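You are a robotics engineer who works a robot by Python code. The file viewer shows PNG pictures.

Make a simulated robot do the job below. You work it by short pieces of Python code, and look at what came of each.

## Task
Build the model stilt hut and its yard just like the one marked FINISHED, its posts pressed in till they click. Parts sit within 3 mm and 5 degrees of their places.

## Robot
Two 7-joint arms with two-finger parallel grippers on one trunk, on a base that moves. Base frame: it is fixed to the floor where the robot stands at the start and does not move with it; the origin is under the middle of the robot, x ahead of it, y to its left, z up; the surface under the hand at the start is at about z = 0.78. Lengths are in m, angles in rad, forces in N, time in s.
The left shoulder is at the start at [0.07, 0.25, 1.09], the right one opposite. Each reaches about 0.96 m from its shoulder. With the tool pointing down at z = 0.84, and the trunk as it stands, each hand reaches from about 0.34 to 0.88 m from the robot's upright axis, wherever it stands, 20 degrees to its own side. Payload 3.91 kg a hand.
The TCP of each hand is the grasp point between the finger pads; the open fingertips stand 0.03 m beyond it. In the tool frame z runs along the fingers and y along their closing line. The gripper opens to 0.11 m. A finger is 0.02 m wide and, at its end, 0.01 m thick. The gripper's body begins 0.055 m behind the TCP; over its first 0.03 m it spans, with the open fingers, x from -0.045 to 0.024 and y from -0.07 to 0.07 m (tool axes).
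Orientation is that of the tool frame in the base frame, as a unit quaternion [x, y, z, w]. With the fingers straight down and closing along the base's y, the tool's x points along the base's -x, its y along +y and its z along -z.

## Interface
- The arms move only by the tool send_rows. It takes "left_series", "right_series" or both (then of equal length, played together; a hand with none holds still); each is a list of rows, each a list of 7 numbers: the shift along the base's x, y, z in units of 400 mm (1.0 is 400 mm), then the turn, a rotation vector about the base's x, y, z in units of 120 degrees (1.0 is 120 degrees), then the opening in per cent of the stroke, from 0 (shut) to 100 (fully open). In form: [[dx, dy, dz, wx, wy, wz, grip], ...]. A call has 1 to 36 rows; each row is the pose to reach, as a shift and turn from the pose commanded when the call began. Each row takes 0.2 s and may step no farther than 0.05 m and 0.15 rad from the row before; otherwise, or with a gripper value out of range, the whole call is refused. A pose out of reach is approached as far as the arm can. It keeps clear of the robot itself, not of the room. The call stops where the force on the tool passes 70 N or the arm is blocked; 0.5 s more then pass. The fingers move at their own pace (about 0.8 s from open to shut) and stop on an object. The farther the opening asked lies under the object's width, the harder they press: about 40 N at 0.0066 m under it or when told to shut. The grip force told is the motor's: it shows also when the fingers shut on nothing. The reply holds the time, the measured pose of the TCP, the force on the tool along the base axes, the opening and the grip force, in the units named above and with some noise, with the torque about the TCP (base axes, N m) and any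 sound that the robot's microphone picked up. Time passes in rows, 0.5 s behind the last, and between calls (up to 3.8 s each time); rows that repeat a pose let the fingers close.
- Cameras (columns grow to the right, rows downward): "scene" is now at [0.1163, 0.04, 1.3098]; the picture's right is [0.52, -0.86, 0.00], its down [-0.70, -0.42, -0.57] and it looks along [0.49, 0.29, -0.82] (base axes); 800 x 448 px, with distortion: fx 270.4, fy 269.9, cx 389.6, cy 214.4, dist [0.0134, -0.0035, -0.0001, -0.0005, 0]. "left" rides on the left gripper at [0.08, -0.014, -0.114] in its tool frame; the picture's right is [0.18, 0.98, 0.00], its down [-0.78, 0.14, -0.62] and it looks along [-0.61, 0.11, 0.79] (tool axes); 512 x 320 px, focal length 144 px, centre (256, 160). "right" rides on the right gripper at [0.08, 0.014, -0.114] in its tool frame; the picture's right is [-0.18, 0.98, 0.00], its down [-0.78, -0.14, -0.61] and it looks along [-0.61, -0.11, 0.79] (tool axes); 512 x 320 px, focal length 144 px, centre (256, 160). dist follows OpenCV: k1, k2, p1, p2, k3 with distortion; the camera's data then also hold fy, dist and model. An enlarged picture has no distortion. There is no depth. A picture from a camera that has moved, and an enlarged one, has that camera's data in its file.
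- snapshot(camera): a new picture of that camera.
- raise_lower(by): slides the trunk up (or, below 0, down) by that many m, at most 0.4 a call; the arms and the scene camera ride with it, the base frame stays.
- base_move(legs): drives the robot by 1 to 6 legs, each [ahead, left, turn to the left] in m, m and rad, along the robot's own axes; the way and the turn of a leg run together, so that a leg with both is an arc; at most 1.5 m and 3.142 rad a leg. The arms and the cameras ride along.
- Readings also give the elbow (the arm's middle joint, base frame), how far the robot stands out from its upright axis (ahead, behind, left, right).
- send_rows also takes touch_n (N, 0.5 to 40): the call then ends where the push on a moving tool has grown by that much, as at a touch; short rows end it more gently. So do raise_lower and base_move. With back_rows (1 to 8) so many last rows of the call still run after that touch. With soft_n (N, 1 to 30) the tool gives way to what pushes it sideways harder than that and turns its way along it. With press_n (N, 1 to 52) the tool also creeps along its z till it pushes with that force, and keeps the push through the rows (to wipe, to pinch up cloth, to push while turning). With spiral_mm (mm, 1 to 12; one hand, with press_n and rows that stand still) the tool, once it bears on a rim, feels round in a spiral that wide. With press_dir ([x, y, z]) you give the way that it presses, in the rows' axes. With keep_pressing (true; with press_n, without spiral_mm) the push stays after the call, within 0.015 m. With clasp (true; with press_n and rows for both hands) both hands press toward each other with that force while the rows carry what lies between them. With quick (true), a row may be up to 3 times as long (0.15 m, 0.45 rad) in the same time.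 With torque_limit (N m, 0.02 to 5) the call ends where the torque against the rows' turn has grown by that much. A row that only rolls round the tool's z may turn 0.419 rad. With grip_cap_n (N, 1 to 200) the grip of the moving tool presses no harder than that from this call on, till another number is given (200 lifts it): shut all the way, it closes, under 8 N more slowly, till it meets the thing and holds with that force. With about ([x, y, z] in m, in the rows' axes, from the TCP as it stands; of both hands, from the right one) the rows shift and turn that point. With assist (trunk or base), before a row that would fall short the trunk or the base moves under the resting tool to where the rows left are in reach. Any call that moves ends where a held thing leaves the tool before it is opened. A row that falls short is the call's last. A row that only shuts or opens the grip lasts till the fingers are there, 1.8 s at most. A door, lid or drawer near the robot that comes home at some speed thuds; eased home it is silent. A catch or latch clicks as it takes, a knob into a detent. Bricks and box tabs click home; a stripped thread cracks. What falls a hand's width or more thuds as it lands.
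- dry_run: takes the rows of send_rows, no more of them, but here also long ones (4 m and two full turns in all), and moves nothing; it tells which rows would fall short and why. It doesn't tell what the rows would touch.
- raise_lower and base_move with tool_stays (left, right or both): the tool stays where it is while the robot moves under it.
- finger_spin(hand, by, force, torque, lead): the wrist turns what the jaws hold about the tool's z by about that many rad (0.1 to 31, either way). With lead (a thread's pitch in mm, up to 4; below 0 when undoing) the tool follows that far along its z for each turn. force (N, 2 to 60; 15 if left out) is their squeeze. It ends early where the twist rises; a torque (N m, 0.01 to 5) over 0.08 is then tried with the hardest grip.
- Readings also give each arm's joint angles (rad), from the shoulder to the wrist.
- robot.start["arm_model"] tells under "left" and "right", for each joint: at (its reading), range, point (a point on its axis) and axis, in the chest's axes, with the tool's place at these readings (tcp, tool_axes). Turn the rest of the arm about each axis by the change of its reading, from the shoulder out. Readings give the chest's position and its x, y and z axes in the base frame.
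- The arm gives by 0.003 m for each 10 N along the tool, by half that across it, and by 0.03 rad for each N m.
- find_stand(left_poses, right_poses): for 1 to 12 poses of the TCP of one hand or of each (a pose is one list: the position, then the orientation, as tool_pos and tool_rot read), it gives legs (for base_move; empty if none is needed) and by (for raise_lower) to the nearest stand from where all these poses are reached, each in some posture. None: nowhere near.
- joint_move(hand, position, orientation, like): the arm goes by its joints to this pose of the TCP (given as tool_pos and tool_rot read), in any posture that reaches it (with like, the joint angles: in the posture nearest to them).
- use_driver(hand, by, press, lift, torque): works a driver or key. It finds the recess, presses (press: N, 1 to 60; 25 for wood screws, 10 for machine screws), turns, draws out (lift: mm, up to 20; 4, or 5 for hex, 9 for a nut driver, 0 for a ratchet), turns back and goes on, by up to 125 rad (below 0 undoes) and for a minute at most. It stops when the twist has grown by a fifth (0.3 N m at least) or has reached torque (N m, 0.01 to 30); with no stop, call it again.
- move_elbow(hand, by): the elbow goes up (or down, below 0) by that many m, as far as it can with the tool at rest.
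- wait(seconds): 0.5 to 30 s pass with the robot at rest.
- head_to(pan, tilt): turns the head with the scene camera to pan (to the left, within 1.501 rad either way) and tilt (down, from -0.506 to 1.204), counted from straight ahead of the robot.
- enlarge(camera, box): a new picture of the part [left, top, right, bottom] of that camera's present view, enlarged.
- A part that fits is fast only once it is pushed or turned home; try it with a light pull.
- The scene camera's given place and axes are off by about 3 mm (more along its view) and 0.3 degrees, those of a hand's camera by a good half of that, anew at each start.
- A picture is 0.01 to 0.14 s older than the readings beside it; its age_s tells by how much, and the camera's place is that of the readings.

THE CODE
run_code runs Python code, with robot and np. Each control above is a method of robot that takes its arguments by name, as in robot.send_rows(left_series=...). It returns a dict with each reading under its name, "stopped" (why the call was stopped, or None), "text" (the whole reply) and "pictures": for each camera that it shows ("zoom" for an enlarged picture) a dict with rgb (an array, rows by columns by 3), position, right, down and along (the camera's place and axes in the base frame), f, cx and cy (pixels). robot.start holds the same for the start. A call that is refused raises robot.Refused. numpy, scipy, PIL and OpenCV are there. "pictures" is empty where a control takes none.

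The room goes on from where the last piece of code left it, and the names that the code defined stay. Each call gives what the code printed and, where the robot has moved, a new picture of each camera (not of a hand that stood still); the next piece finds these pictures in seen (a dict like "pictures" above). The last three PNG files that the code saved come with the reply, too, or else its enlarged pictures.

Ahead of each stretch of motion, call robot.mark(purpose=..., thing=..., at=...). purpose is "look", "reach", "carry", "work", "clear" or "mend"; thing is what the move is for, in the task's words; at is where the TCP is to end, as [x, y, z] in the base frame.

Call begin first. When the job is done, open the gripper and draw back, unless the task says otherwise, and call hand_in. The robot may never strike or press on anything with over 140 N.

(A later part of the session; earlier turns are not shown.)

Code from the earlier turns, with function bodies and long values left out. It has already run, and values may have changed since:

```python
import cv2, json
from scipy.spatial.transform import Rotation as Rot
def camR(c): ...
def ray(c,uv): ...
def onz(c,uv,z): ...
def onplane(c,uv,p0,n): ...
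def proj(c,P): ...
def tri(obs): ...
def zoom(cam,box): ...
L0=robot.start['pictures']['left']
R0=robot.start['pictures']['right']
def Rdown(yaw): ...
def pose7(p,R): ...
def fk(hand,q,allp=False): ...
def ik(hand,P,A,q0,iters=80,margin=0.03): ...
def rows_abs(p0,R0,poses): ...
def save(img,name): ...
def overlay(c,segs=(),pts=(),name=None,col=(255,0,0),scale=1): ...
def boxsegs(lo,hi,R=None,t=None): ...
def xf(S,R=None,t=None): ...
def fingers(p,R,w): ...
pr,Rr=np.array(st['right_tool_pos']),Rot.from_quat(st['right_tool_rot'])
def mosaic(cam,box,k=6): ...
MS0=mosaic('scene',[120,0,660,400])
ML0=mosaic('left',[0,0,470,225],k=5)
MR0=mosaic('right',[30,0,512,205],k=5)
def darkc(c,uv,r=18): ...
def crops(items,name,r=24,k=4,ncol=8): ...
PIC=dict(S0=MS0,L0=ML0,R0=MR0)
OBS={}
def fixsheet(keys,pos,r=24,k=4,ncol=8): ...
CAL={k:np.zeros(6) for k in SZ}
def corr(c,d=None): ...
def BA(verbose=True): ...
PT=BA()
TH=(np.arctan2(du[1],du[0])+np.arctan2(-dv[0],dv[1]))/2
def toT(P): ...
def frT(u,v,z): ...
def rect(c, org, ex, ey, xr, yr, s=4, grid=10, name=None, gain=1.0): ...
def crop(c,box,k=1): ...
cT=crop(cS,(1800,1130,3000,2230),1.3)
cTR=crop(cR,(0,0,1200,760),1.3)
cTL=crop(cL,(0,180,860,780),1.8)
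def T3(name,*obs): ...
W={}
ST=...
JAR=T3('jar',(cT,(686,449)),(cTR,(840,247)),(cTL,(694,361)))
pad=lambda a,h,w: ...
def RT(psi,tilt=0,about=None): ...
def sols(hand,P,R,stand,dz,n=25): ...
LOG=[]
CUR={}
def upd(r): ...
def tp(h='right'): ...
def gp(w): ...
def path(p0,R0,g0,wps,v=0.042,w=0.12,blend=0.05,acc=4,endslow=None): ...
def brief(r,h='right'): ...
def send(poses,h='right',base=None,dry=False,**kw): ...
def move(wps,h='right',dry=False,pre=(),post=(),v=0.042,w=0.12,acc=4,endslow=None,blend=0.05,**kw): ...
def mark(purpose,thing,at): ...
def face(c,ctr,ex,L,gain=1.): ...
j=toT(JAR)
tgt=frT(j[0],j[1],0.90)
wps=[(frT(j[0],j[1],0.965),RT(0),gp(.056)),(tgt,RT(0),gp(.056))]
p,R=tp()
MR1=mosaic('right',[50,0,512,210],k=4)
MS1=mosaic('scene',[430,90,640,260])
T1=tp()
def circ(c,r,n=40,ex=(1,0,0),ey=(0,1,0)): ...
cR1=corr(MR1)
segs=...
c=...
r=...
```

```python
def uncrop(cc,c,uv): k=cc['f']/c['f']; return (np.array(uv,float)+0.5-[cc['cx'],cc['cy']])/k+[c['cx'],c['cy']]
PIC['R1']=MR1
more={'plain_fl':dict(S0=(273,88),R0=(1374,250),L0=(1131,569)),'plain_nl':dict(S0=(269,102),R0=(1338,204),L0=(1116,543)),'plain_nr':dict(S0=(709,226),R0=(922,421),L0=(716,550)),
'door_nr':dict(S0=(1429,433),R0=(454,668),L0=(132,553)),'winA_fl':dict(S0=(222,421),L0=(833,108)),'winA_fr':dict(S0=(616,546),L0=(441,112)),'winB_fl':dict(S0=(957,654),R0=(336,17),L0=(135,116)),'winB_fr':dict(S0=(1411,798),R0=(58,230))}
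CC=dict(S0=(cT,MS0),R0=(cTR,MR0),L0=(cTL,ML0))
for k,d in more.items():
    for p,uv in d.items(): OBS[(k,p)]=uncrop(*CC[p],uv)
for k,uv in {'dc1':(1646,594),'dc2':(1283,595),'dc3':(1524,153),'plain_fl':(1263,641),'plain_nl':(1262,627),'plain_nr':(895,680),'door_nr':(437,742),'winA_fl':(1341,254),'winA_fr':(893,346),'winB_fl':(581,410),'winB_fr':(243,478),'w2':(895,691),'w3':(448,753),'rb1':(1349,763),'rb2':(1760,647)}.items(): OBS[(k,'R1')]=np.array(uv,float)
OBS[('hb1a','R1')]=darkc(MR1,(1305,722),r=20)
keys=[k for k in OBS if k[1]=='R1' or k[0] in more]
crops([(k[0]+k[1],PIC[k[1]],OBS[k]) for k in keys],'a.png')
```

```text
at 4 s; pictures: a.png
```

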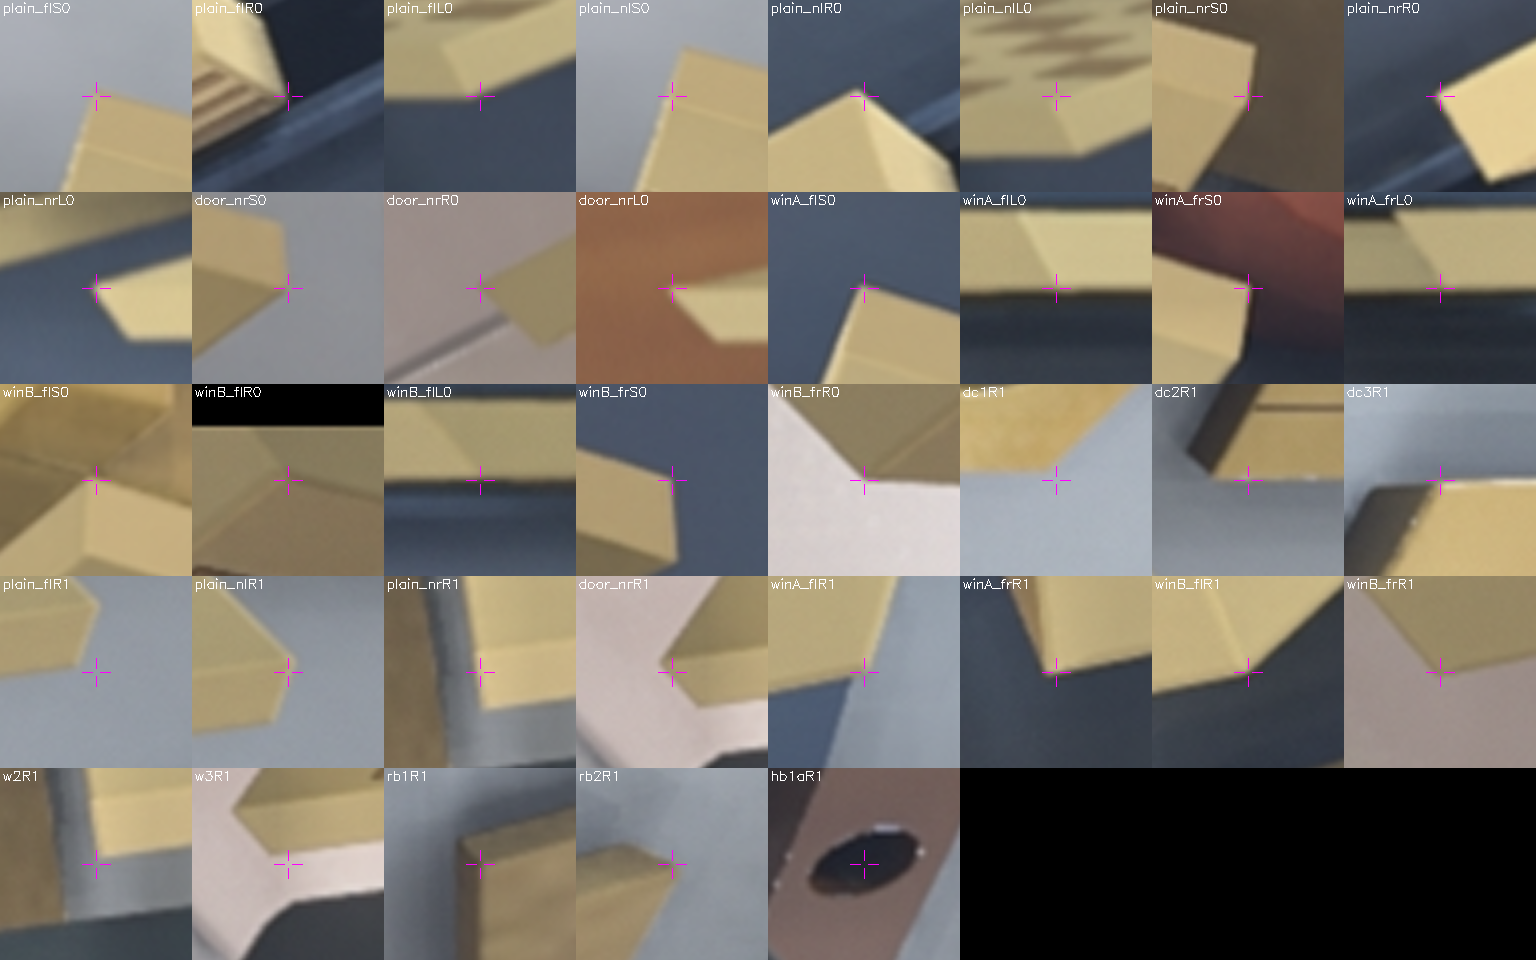

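```python
fixsheet(keys,[(93,88),(286,97),(478,98),(669,104),(858,89),(1250,102),(1440,95),(95,285),(289,290),(483,288),(670,287),(860,284),(1056,292),(1249,285),(1441,291),(91,476),(287,478),(671,477),(863,481),(1056,472),(1212,478),(1438,486),(78,664),(296,661),(478,650),(660,663),(866,676),(1048,676),(1250,675),(1436,674),(99,853),(270,854),(477,858),(683,863)])
print('H1: cameras as given'); PT1=BA(); CAL1={k:v.copy() for k,v in CAL.items()}
# H2: R1 camera from the tool reading with the mount of R0
import copy
p1,R1_=T1; off=Rr.inv().apply(R0['position']-pr)
M2=dict(MR1); M2['position']=p1+R1_.apply(off); PIC['R1']=M2
print('H2'); PT2=BA()
for P in(PT1,PT2): print(np.linalg.norm(P['hFR']-P['hFL']),np.linalg.norm(P['hFR']-P['hBR']),np.linalg.norm(P['dc1']-P['dc2']),np.linalg.norm(P['dc3']-P['dc2']),P['hFR'],P['dc1'],P['w2'])
PIC['R1']=MR1
```

```text
H1: cameras as given
scene mm [-3.0777  1.9084  6.65  ] deg [-0.4075  0.0786  0.1786] sd [0.6922 1.2008 1.4956] [0.0678 0.0543 0.0494]
left mm [-1.1476  1.5235 -0.9002] deg [ 0.1513 -0.0097 -0.181 ] sd [0.2178 1.09   1.4275] [0.0605 0.0346 0.0377]
right mm [-2.1092  0.0225  0.6692] deg [ 0.4754 -0.0228  0.0098] sd [0.2224 1.1039 1.4159] [0.05   0.0421 0.047 ]
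screw [ 0.0226 -0.0649  0.0464  0.0254]
rms px 1.7689750363029535 [(('plain_fl', 'R0'), np.float64(15.3)), (('plain_fl', 'L0'), np.float64(4.3))]
screw res [1.4462 1.3007 0.4203 2.7206 1.4937 0.9513 0.8112 0.8544 0.6971 0.1292 0.8757 1.8209 1.9388 1.4393 1.3356 1.7465]
H2
scene mm [-4.1484  0.6068  4.6687] deg [-0.1239  0.1981  0.0836] sd [0.7303 1.2344 1.9075] [0.0644 0.052  0.0516]
left mm [-0.3924 -0.5789 -3.6838] deg [-0.0401  0.0615 -0.1168] sd [0.2431 1.1544 1.8351] [0.0581 0.0338 0.0372]
right mm [-2.7313 -1.9245 -2.3259] deg [0.0899 0.0533 0.0044] sd [0.2436 1.1678 1.8199] [0.0496 0.0414 0.049 ]
screw [ 0.0265 -0.0659  0.0462  0.0253]
rms px 1.7251960661487242 [(('dc4', 'L0'), np.float64(1.8)), (('plain_fl', 'R0'), np.float64(14.9)), (('plain_fl', 'L0'), np.float64(3.4)), (('plain_nl', 'L0'), np.float64(1.8))]
screw res [0.5007 0.7849 1.4064 1.615  2.2483 1.5125 0.7399 0.7972 2.7971 1.8923 0.8692 0.65   1.0658 0.8795 1.1562 1.3906]
0.12546186377775106 0.1047500585336086 0.17502408469247516 0.16067346661110352 [0.2531 0.6939 0.8022] [0.5177 0.3593 0.7842] [ 0.4934 -0.0067  0.8767]
0.12392712977824073 0.10382152954916109 0.1740995615233155 0.15975529575195532 [0.2489 0.6902 0.8071] [0.512  0.3582 0.7871] [ 0.488  -0.0056  0.8797]
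at 4 s; pictures: none, as the robot has not moved
```

```python
del OBS[('plain_fl','R0')]; del OBS[('plain_fl','L0')]
PIC['R1']=M2; PT=BA()
cR1=corr(M2); jj=onz(cR1,(835,514),0.8435); print(toT(jj))
g=frT(*toT(jj)[:2],0.845)
mark('reach','jar',g)
r=move([(g,RT(0),gp(.056))],post=[(g,RT(0),gp(.031))],acc=2,v=0.03)
if r['stopped'] is None and 0.03<r['right_width']<0.039:
    mark('carry','jar',g+[0,0,0.12])
    r=upd(robot.raise_lower(by=0.12)); brief(r)
```

```text
scene mm [-4.0895  0.782   4.6262] deg [-0.1419  0.2     0.0931] sd [0.7302 1.2346 1.9241] [0.0644 0.0519 0.0517]
left mm [-0.4079 -0.5599 -3.7662] deg [-0.0405  0.06   -0.1139] sd [0.2437 1.1553 1.851 ] [0.058  0.0336 0.0371]
right mm [-2.706  -1.9256 -2.4071] deg [0.1087 0.052  0.0051] sd [0.2445 1.1687 1.836 ] [0.0497 0.0415 0.049 ]
screw [ 0.0265 -0.0659  0.0462  0.0253]
rms px 0.6948664358209824 [(('dc4', 'L0'), np.float64(1.9)), (('plain_nl', 'L0'), np.float64(1.8))]
screw res [0.5582 0.8636 1.5372 1.5506 2.1187 1.3806 0.9508 0.8954 2.7004 1.7546 0.6758 0.7654 1.0658 0.8545 1.1034 1.3659]
[ 0.008  -0.802   0.8435]
t 5.4 stopped None | T [   8.4 -801.7  844.7] psi 0.27 zdir [-0.0074  0.0067 -1.    ] | F [0.2, 0.5, 1.1] M [-0.05, -0.04, -0.02] w 0.0348 gf 19.6
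   q [1.435, 0.428, -1.583, 2.04, 1.435, -1.56, 1.426] elbow [  -64. -1169.  1043.] ["right joints allow a turn about the tool's z of: [1.571, -4.363]"]
t 7.4 stopped None | T [   9.6 -801.8  962.1] psi 0.27 zdir [-0.0074  0.0067 -1.    ] | F [-0.6, -0.1, 0.4] M [0.02, -0.01, -0.01] w 0.0348 gf 19.9
   q [1.445, 0.428, -1.592, 2.04, 1.44, -1.553, 1.426] elbow [  -66. -1167.  1162.] []
at 7 s; pictures: scene, right, left
```

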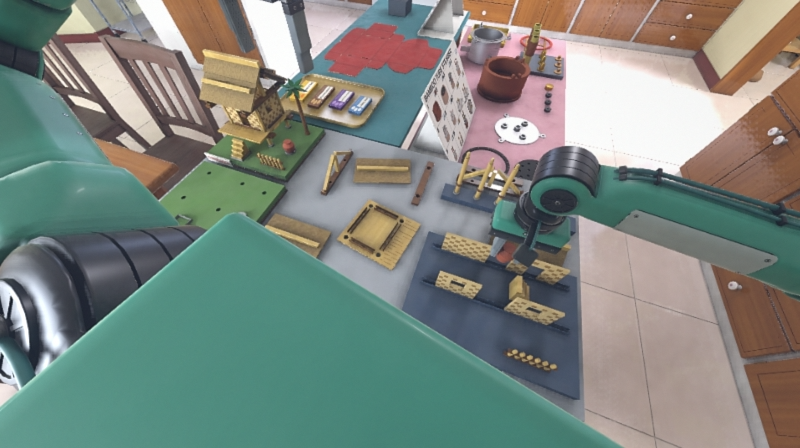

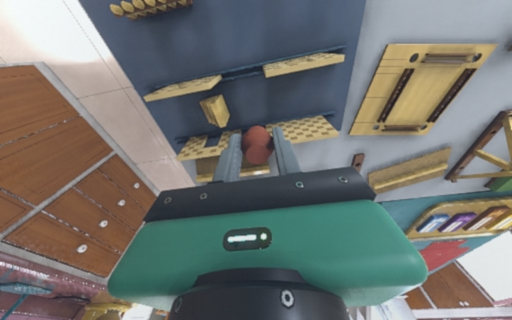

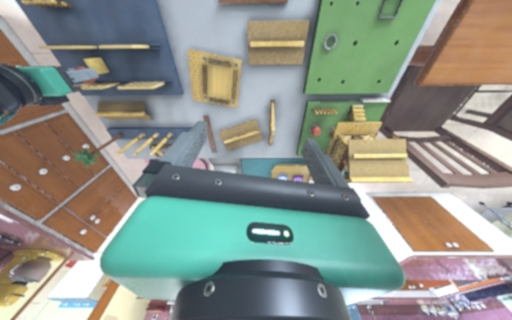

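```python
def shot(cam,box,k=6):
    m=mosaic(cam,box,k); m['tool']={h:tp(h) for h in('left','right')}; m['t']=CUR['t']; return m
MS2=shot('scene',[150,30,600,385]); MR2=shot('right',[90,0,512,215],k=5); ML2=shot('left',[0,0,512,200],k=5)
for c,h in((MR2,'right'),(ML2,'left')):
    p,R=tp(h); print(R.inv().apply(c['position']-p),'\n',camR(c)@R.as_matrix())
save(crop(MS2,(0,0,1150,1150),1.3)['rgb'],'a.png')
save(cv2.resize(ML2['rgb'],None,fx=0.7,fy=0.7,interpolation=cv2.INTER_AREA),'b.png')
save(cv2.resize(MR2['rgb'],None,fx=0.8,fy=0.8,interpolation=cv2.INTER_AREA),'c.png')
```

```text
[ 0.0817  0.0144 -0.1143] 
 [[-0.1798  0.9837  0.0028]
 [-0.7754 -0.14   -0.6158]
 [-0.6054 -0.1129  0.7879]]
[ 0.0804 -0.0135 -0.1153] 
 [[ 0.1796  0.9837 -0.002 ]
 [-0.7763  0.1405 -0.6145]
 [-0.6042  0.1119  0.7889]]
at 7 s; pictures: a.png, b.png, c.png
```

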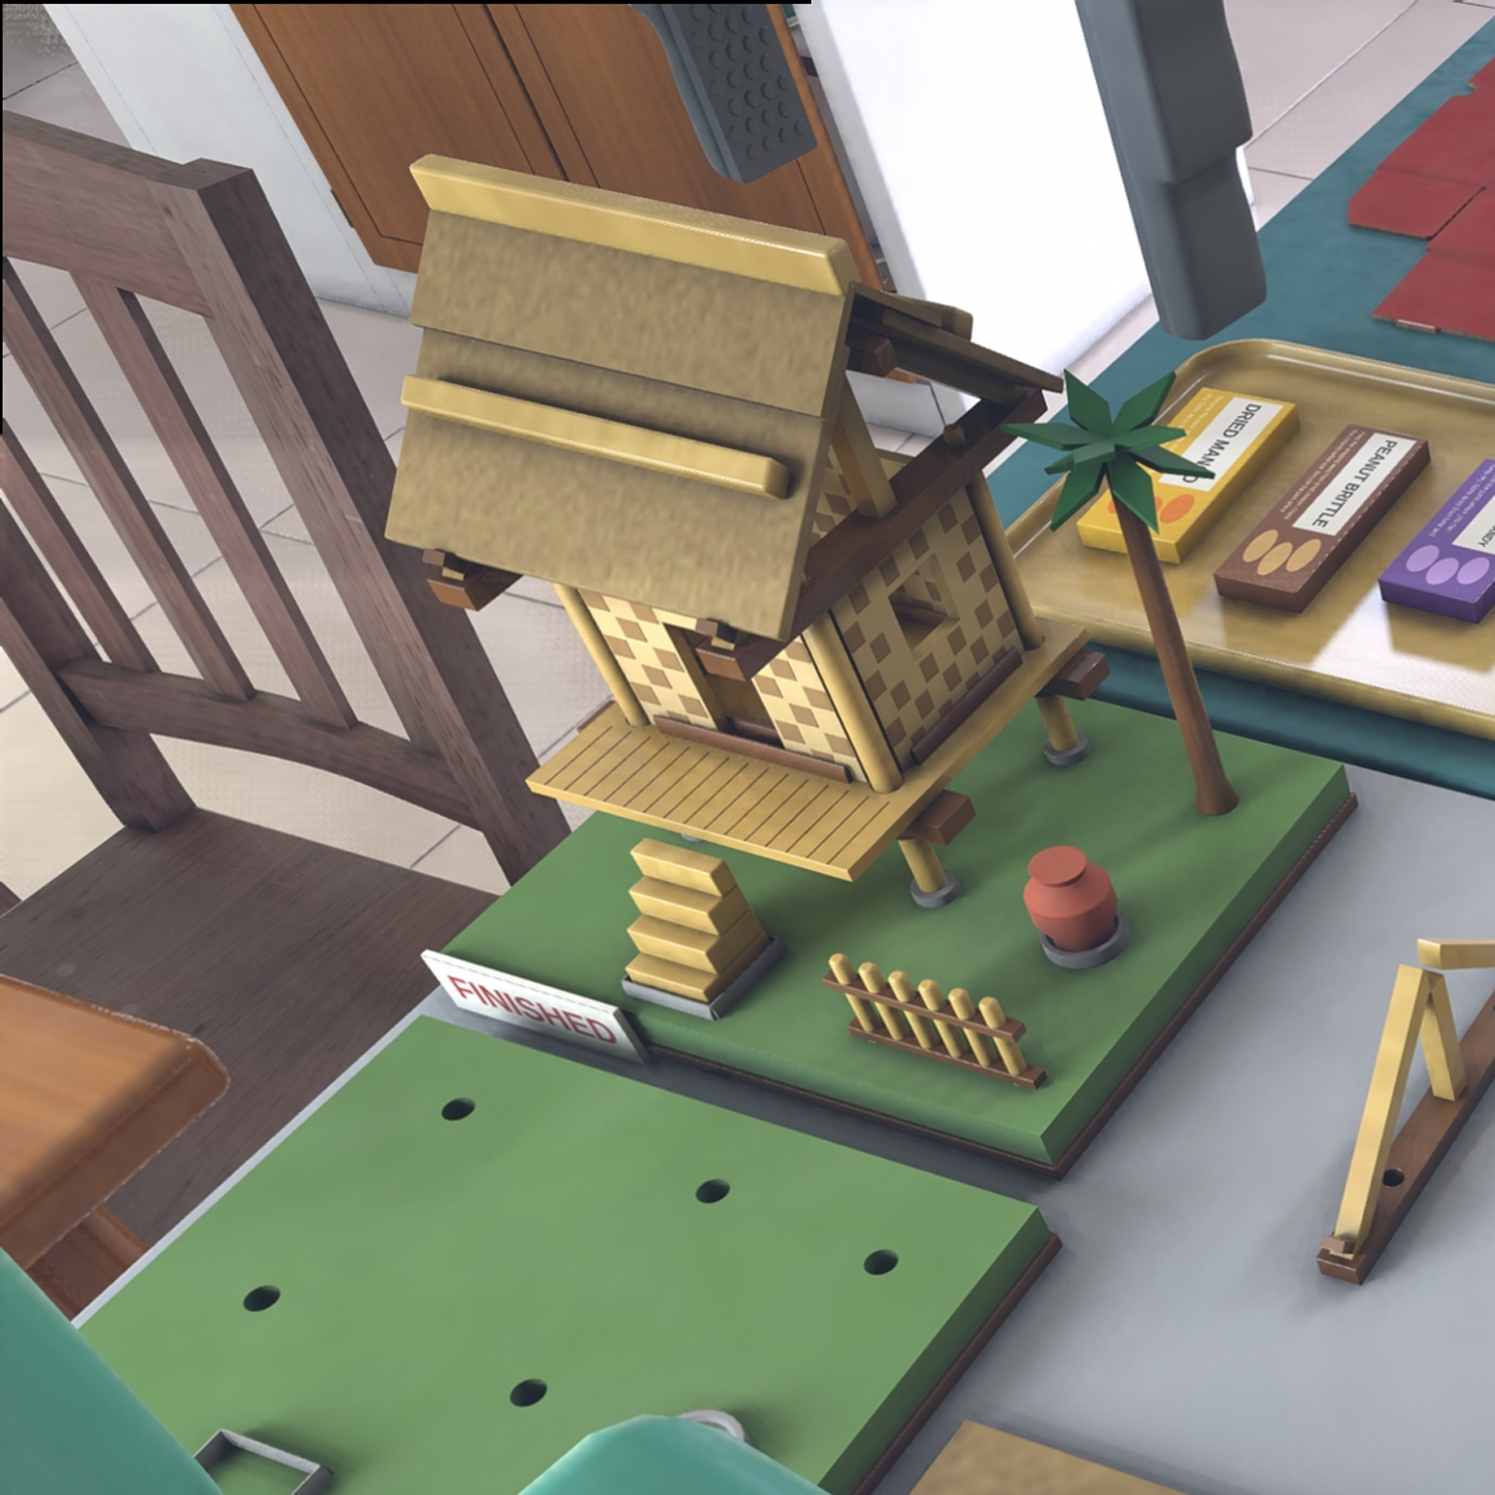

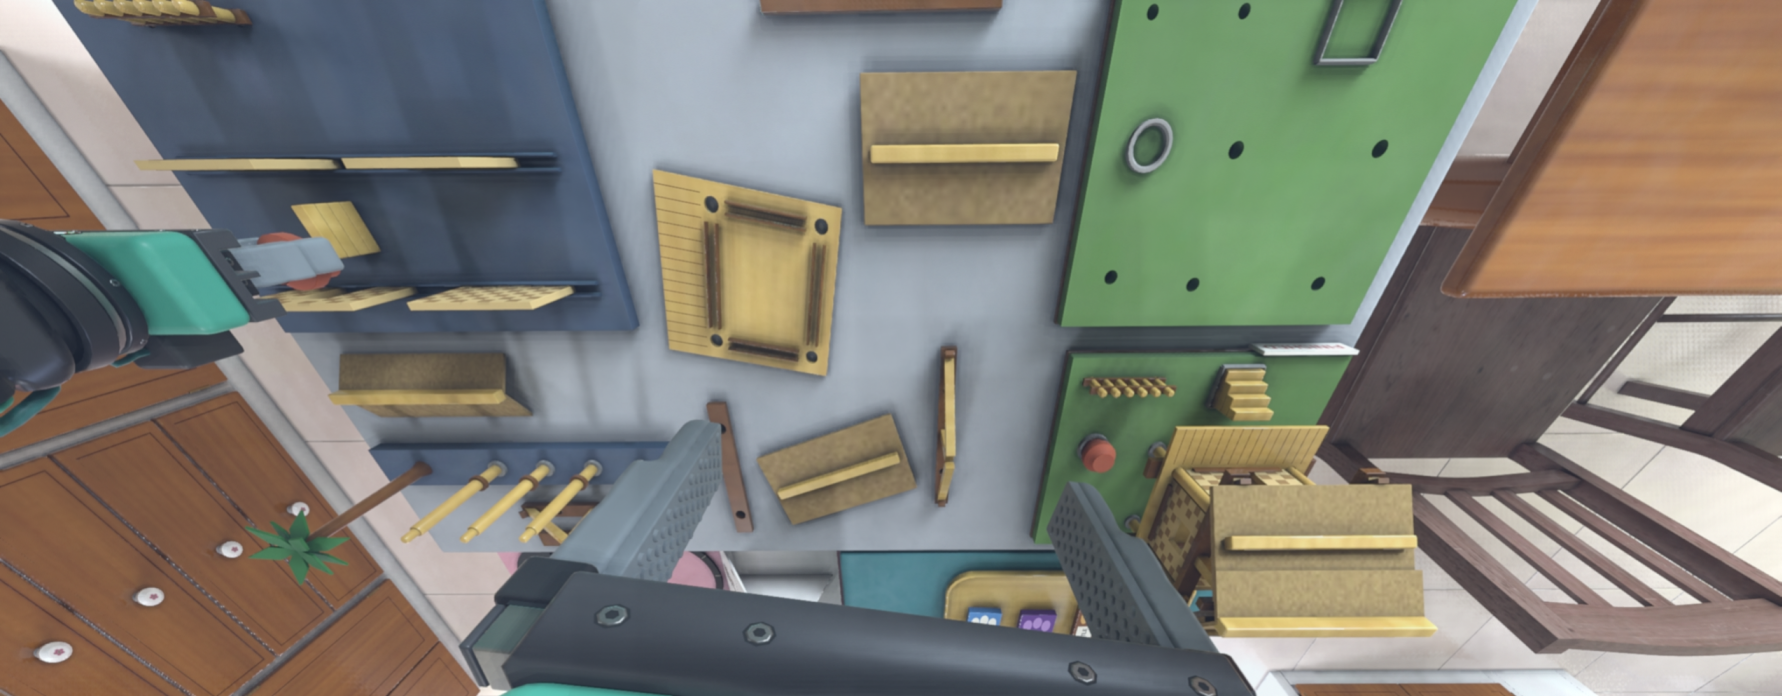

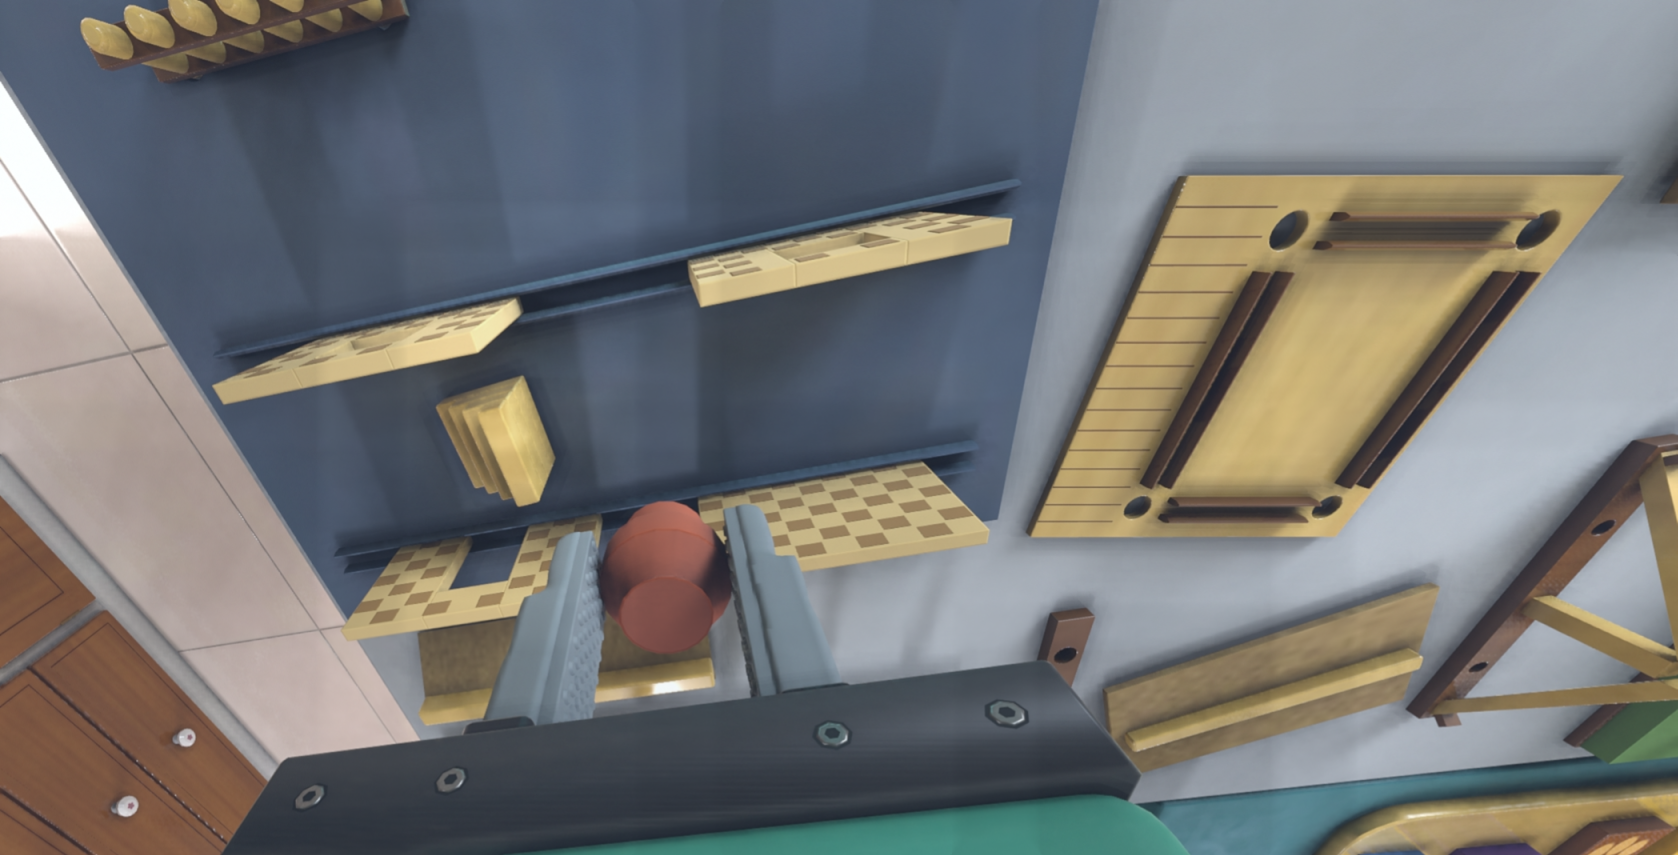

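```python
cL2=corr(ML2); cS2=corr(MS2); cS2a=crop(cS2,(0,0,1150,1150),1.3)
T3('wood table corner',(cL2,np.array([1455,292])/0.7),(cS2a,(225,1075)))
for uv in [(1455,292),(1620,0),(1780,295)]: print(toT(onz(cL2,np.array(uv)/0.7,0.76)))
for uv in [(762,12),(1002,9)]: print(toT(onz(cL2,np.array(uv)/0.7,0.785)))
s=frT(-.44,-.25,0); th=TH+np.radians(20); d=s[:2]-np.array(CUR['robot x, y, heading'][:2])
def leg(d,th):
    c,s_=np.cos(-th/2),np.sin(-th/2); a=np.array([[c,-s_],[s_,c]])@d/np.sinc(th/2/np.pi); return [float(a[0]),float(a[1]),float(th)]
print(d,th,leg(d,th))
l1=leg(d/2,th/2); Rm=Rot.from_euler('z',-th/2).as_matrix()[:2,:2]; l2=leg(Rm@(d/2),th/2); print(l1,l2)
```

```text
wood table corner [ 76.0884 286.0906 720.9729] [4.4, 4.4]
[0.0668 0.2517 0.76  ]
[-0.1493  0.2403  0.76  ]
[0.0717 0.6085 0.76  ]
[-0.1419 -0.463   0.785 ]
[-0.1426 -0.2719  0.785 ]
[-0.0959  0.4344] 0.5326445894182957 [0.022105812532805594, 0.44961168706451066, 0.5326445894182957]
[-0.01872470967529924, 0.22229759683380906, 0.26632229470914787] [0.04044085571177339, 0.2193886357581233, 0.26632229470914787]
at 7 s; pictures: none, as the robot has not moved
```

```python
mark('carry','jar',frT(-0.01,-0.122,0.962))
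r=upd(robot.base_move(legs=[l1,l2])); brief(r); print(r['text'])
if r['stopped'] is None:
    r=upd(robot.head_to(pan=-0.3,tilt=0.96))
```

```text
t 11.0 stopped None | T [ -12.5 -123.8  964. ] psi 30.85 zdir [-0.0063  0.0009 -1.    ] | F [-0.5, 0.0, -0.1] M [0.0, 0.01, 0.01] w 0.0348 gf 19.4
   q [1.447, 0.429, -1.59, 2.042, 1.44, -1.553, 1.428] elbow [ 110. -476. 1163.] []
t: 11.0
left_tool_pos: [0.034, 0.9879, 1.2508]
left_tool_rot: [-0.266, 0.964, -0.001, 0.0]
left_contact_force: [0.4, 0.7, 0.0]
left_torque: [0.01, 0.01, -0.01]
left_width: 0.11
left_grip_force: 0.2
left_joint angles: [2.302, 1.36, -1.686, 2.068, 2.019, -2.011, 0.803]
left_elbow: [-0.2944, 1.0552, 1.2779]
right_tool_pos: [0.3006, 0.638, 0.964]
right_tool_rot: [-0.353, 0.935, 0.001, -0.003]
right_contact_force: [-0.5, 0.0, -0.1]
right_torque: [0.0, 0.01, 0.01]
right_width: 0.0348
right_grip_force: 19.4
right_joint angles: [1.447, 0.429, -1.59, 2.042, 1.44, -1.553, 1.428]
right_elbow: [0.4854, 0.314, 1.1631]
trunk travel left (down, up): [-0.645, 0.295]
robot x, y, heading: [-0.0917, 0.4316, 0.536]
stands out: [0.511, 0.29, 0.712, 0.461]
chest position: [-0.0926, 0.4346, 1.2098]
chest axes: [[0.8595, 0.5111, -0.0032], [-0.5111, 0.8595, -0.0008], [0.0023, 0.0023, 1.0]]
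head pan, tilt: [0.543, 0.96]
at 13 s; pictures: scene, right, left
```

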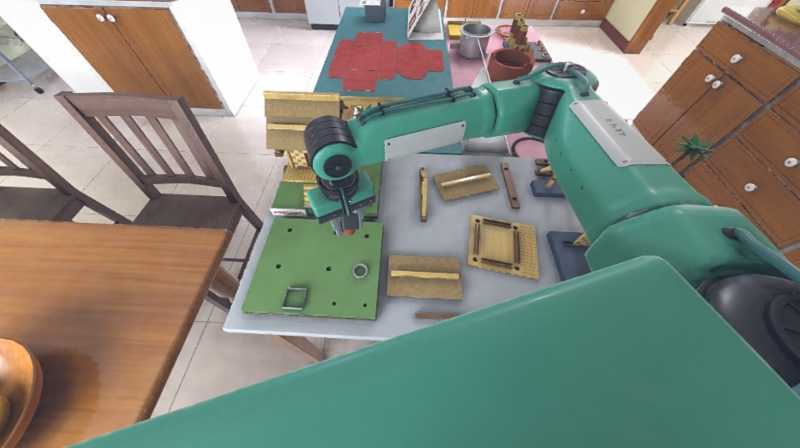

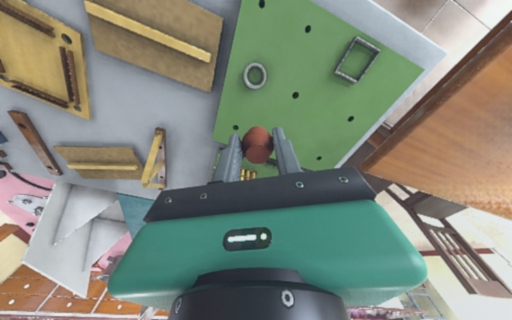

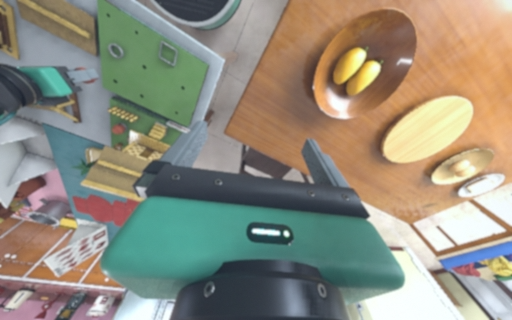

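```python
MS3=shot('scene',[215,80,610,345]); MR3=shot('right',[0,0,450,200],k=5); ML3=shot('left',[0,0,235,200],k=6)
for c,h in((MR3,'right'),(ML3,'left')):
    p,R=tp(h); print(R.inv().apply(c['position']-p),'\n',camR(c)@R.as_matrix())
HB={'hFR':(-.052,-.062),'hFL':(-.052,.062),'hBL':(.052,.062),'hBR':(.052,-.062),'hP':(.045,-.1455),'hf1':(-.135,-.09),'hf2':(-.135,-.16)}
for m,n,k in((MS3,'a.png',0.7),(MR3,'b.png',0.7),(ML3,'c.png',1)):
    overlay(corr(m),[circ(frT(*v,0.805),.0064) for v in HB.values()],name=n,scale=k)
```

```text
[ 0.0801  0.0135 -0.1123] 
 [[-0.1761  0.9844  0.0002]
 [-0.7753 -0.1386 -0.6162]
 [-0.6066 -0.1087  0.7876]]
[ 0.08   -0.0132 -0.1154] 
 [[ 0.1752  0.9845 -0.0009]
 [-0.7768  0.1376 -0.6146]
 [-0.605   0.1084  0.7888]]
at 13 s; pictures: a.png, b.png, c.png
```

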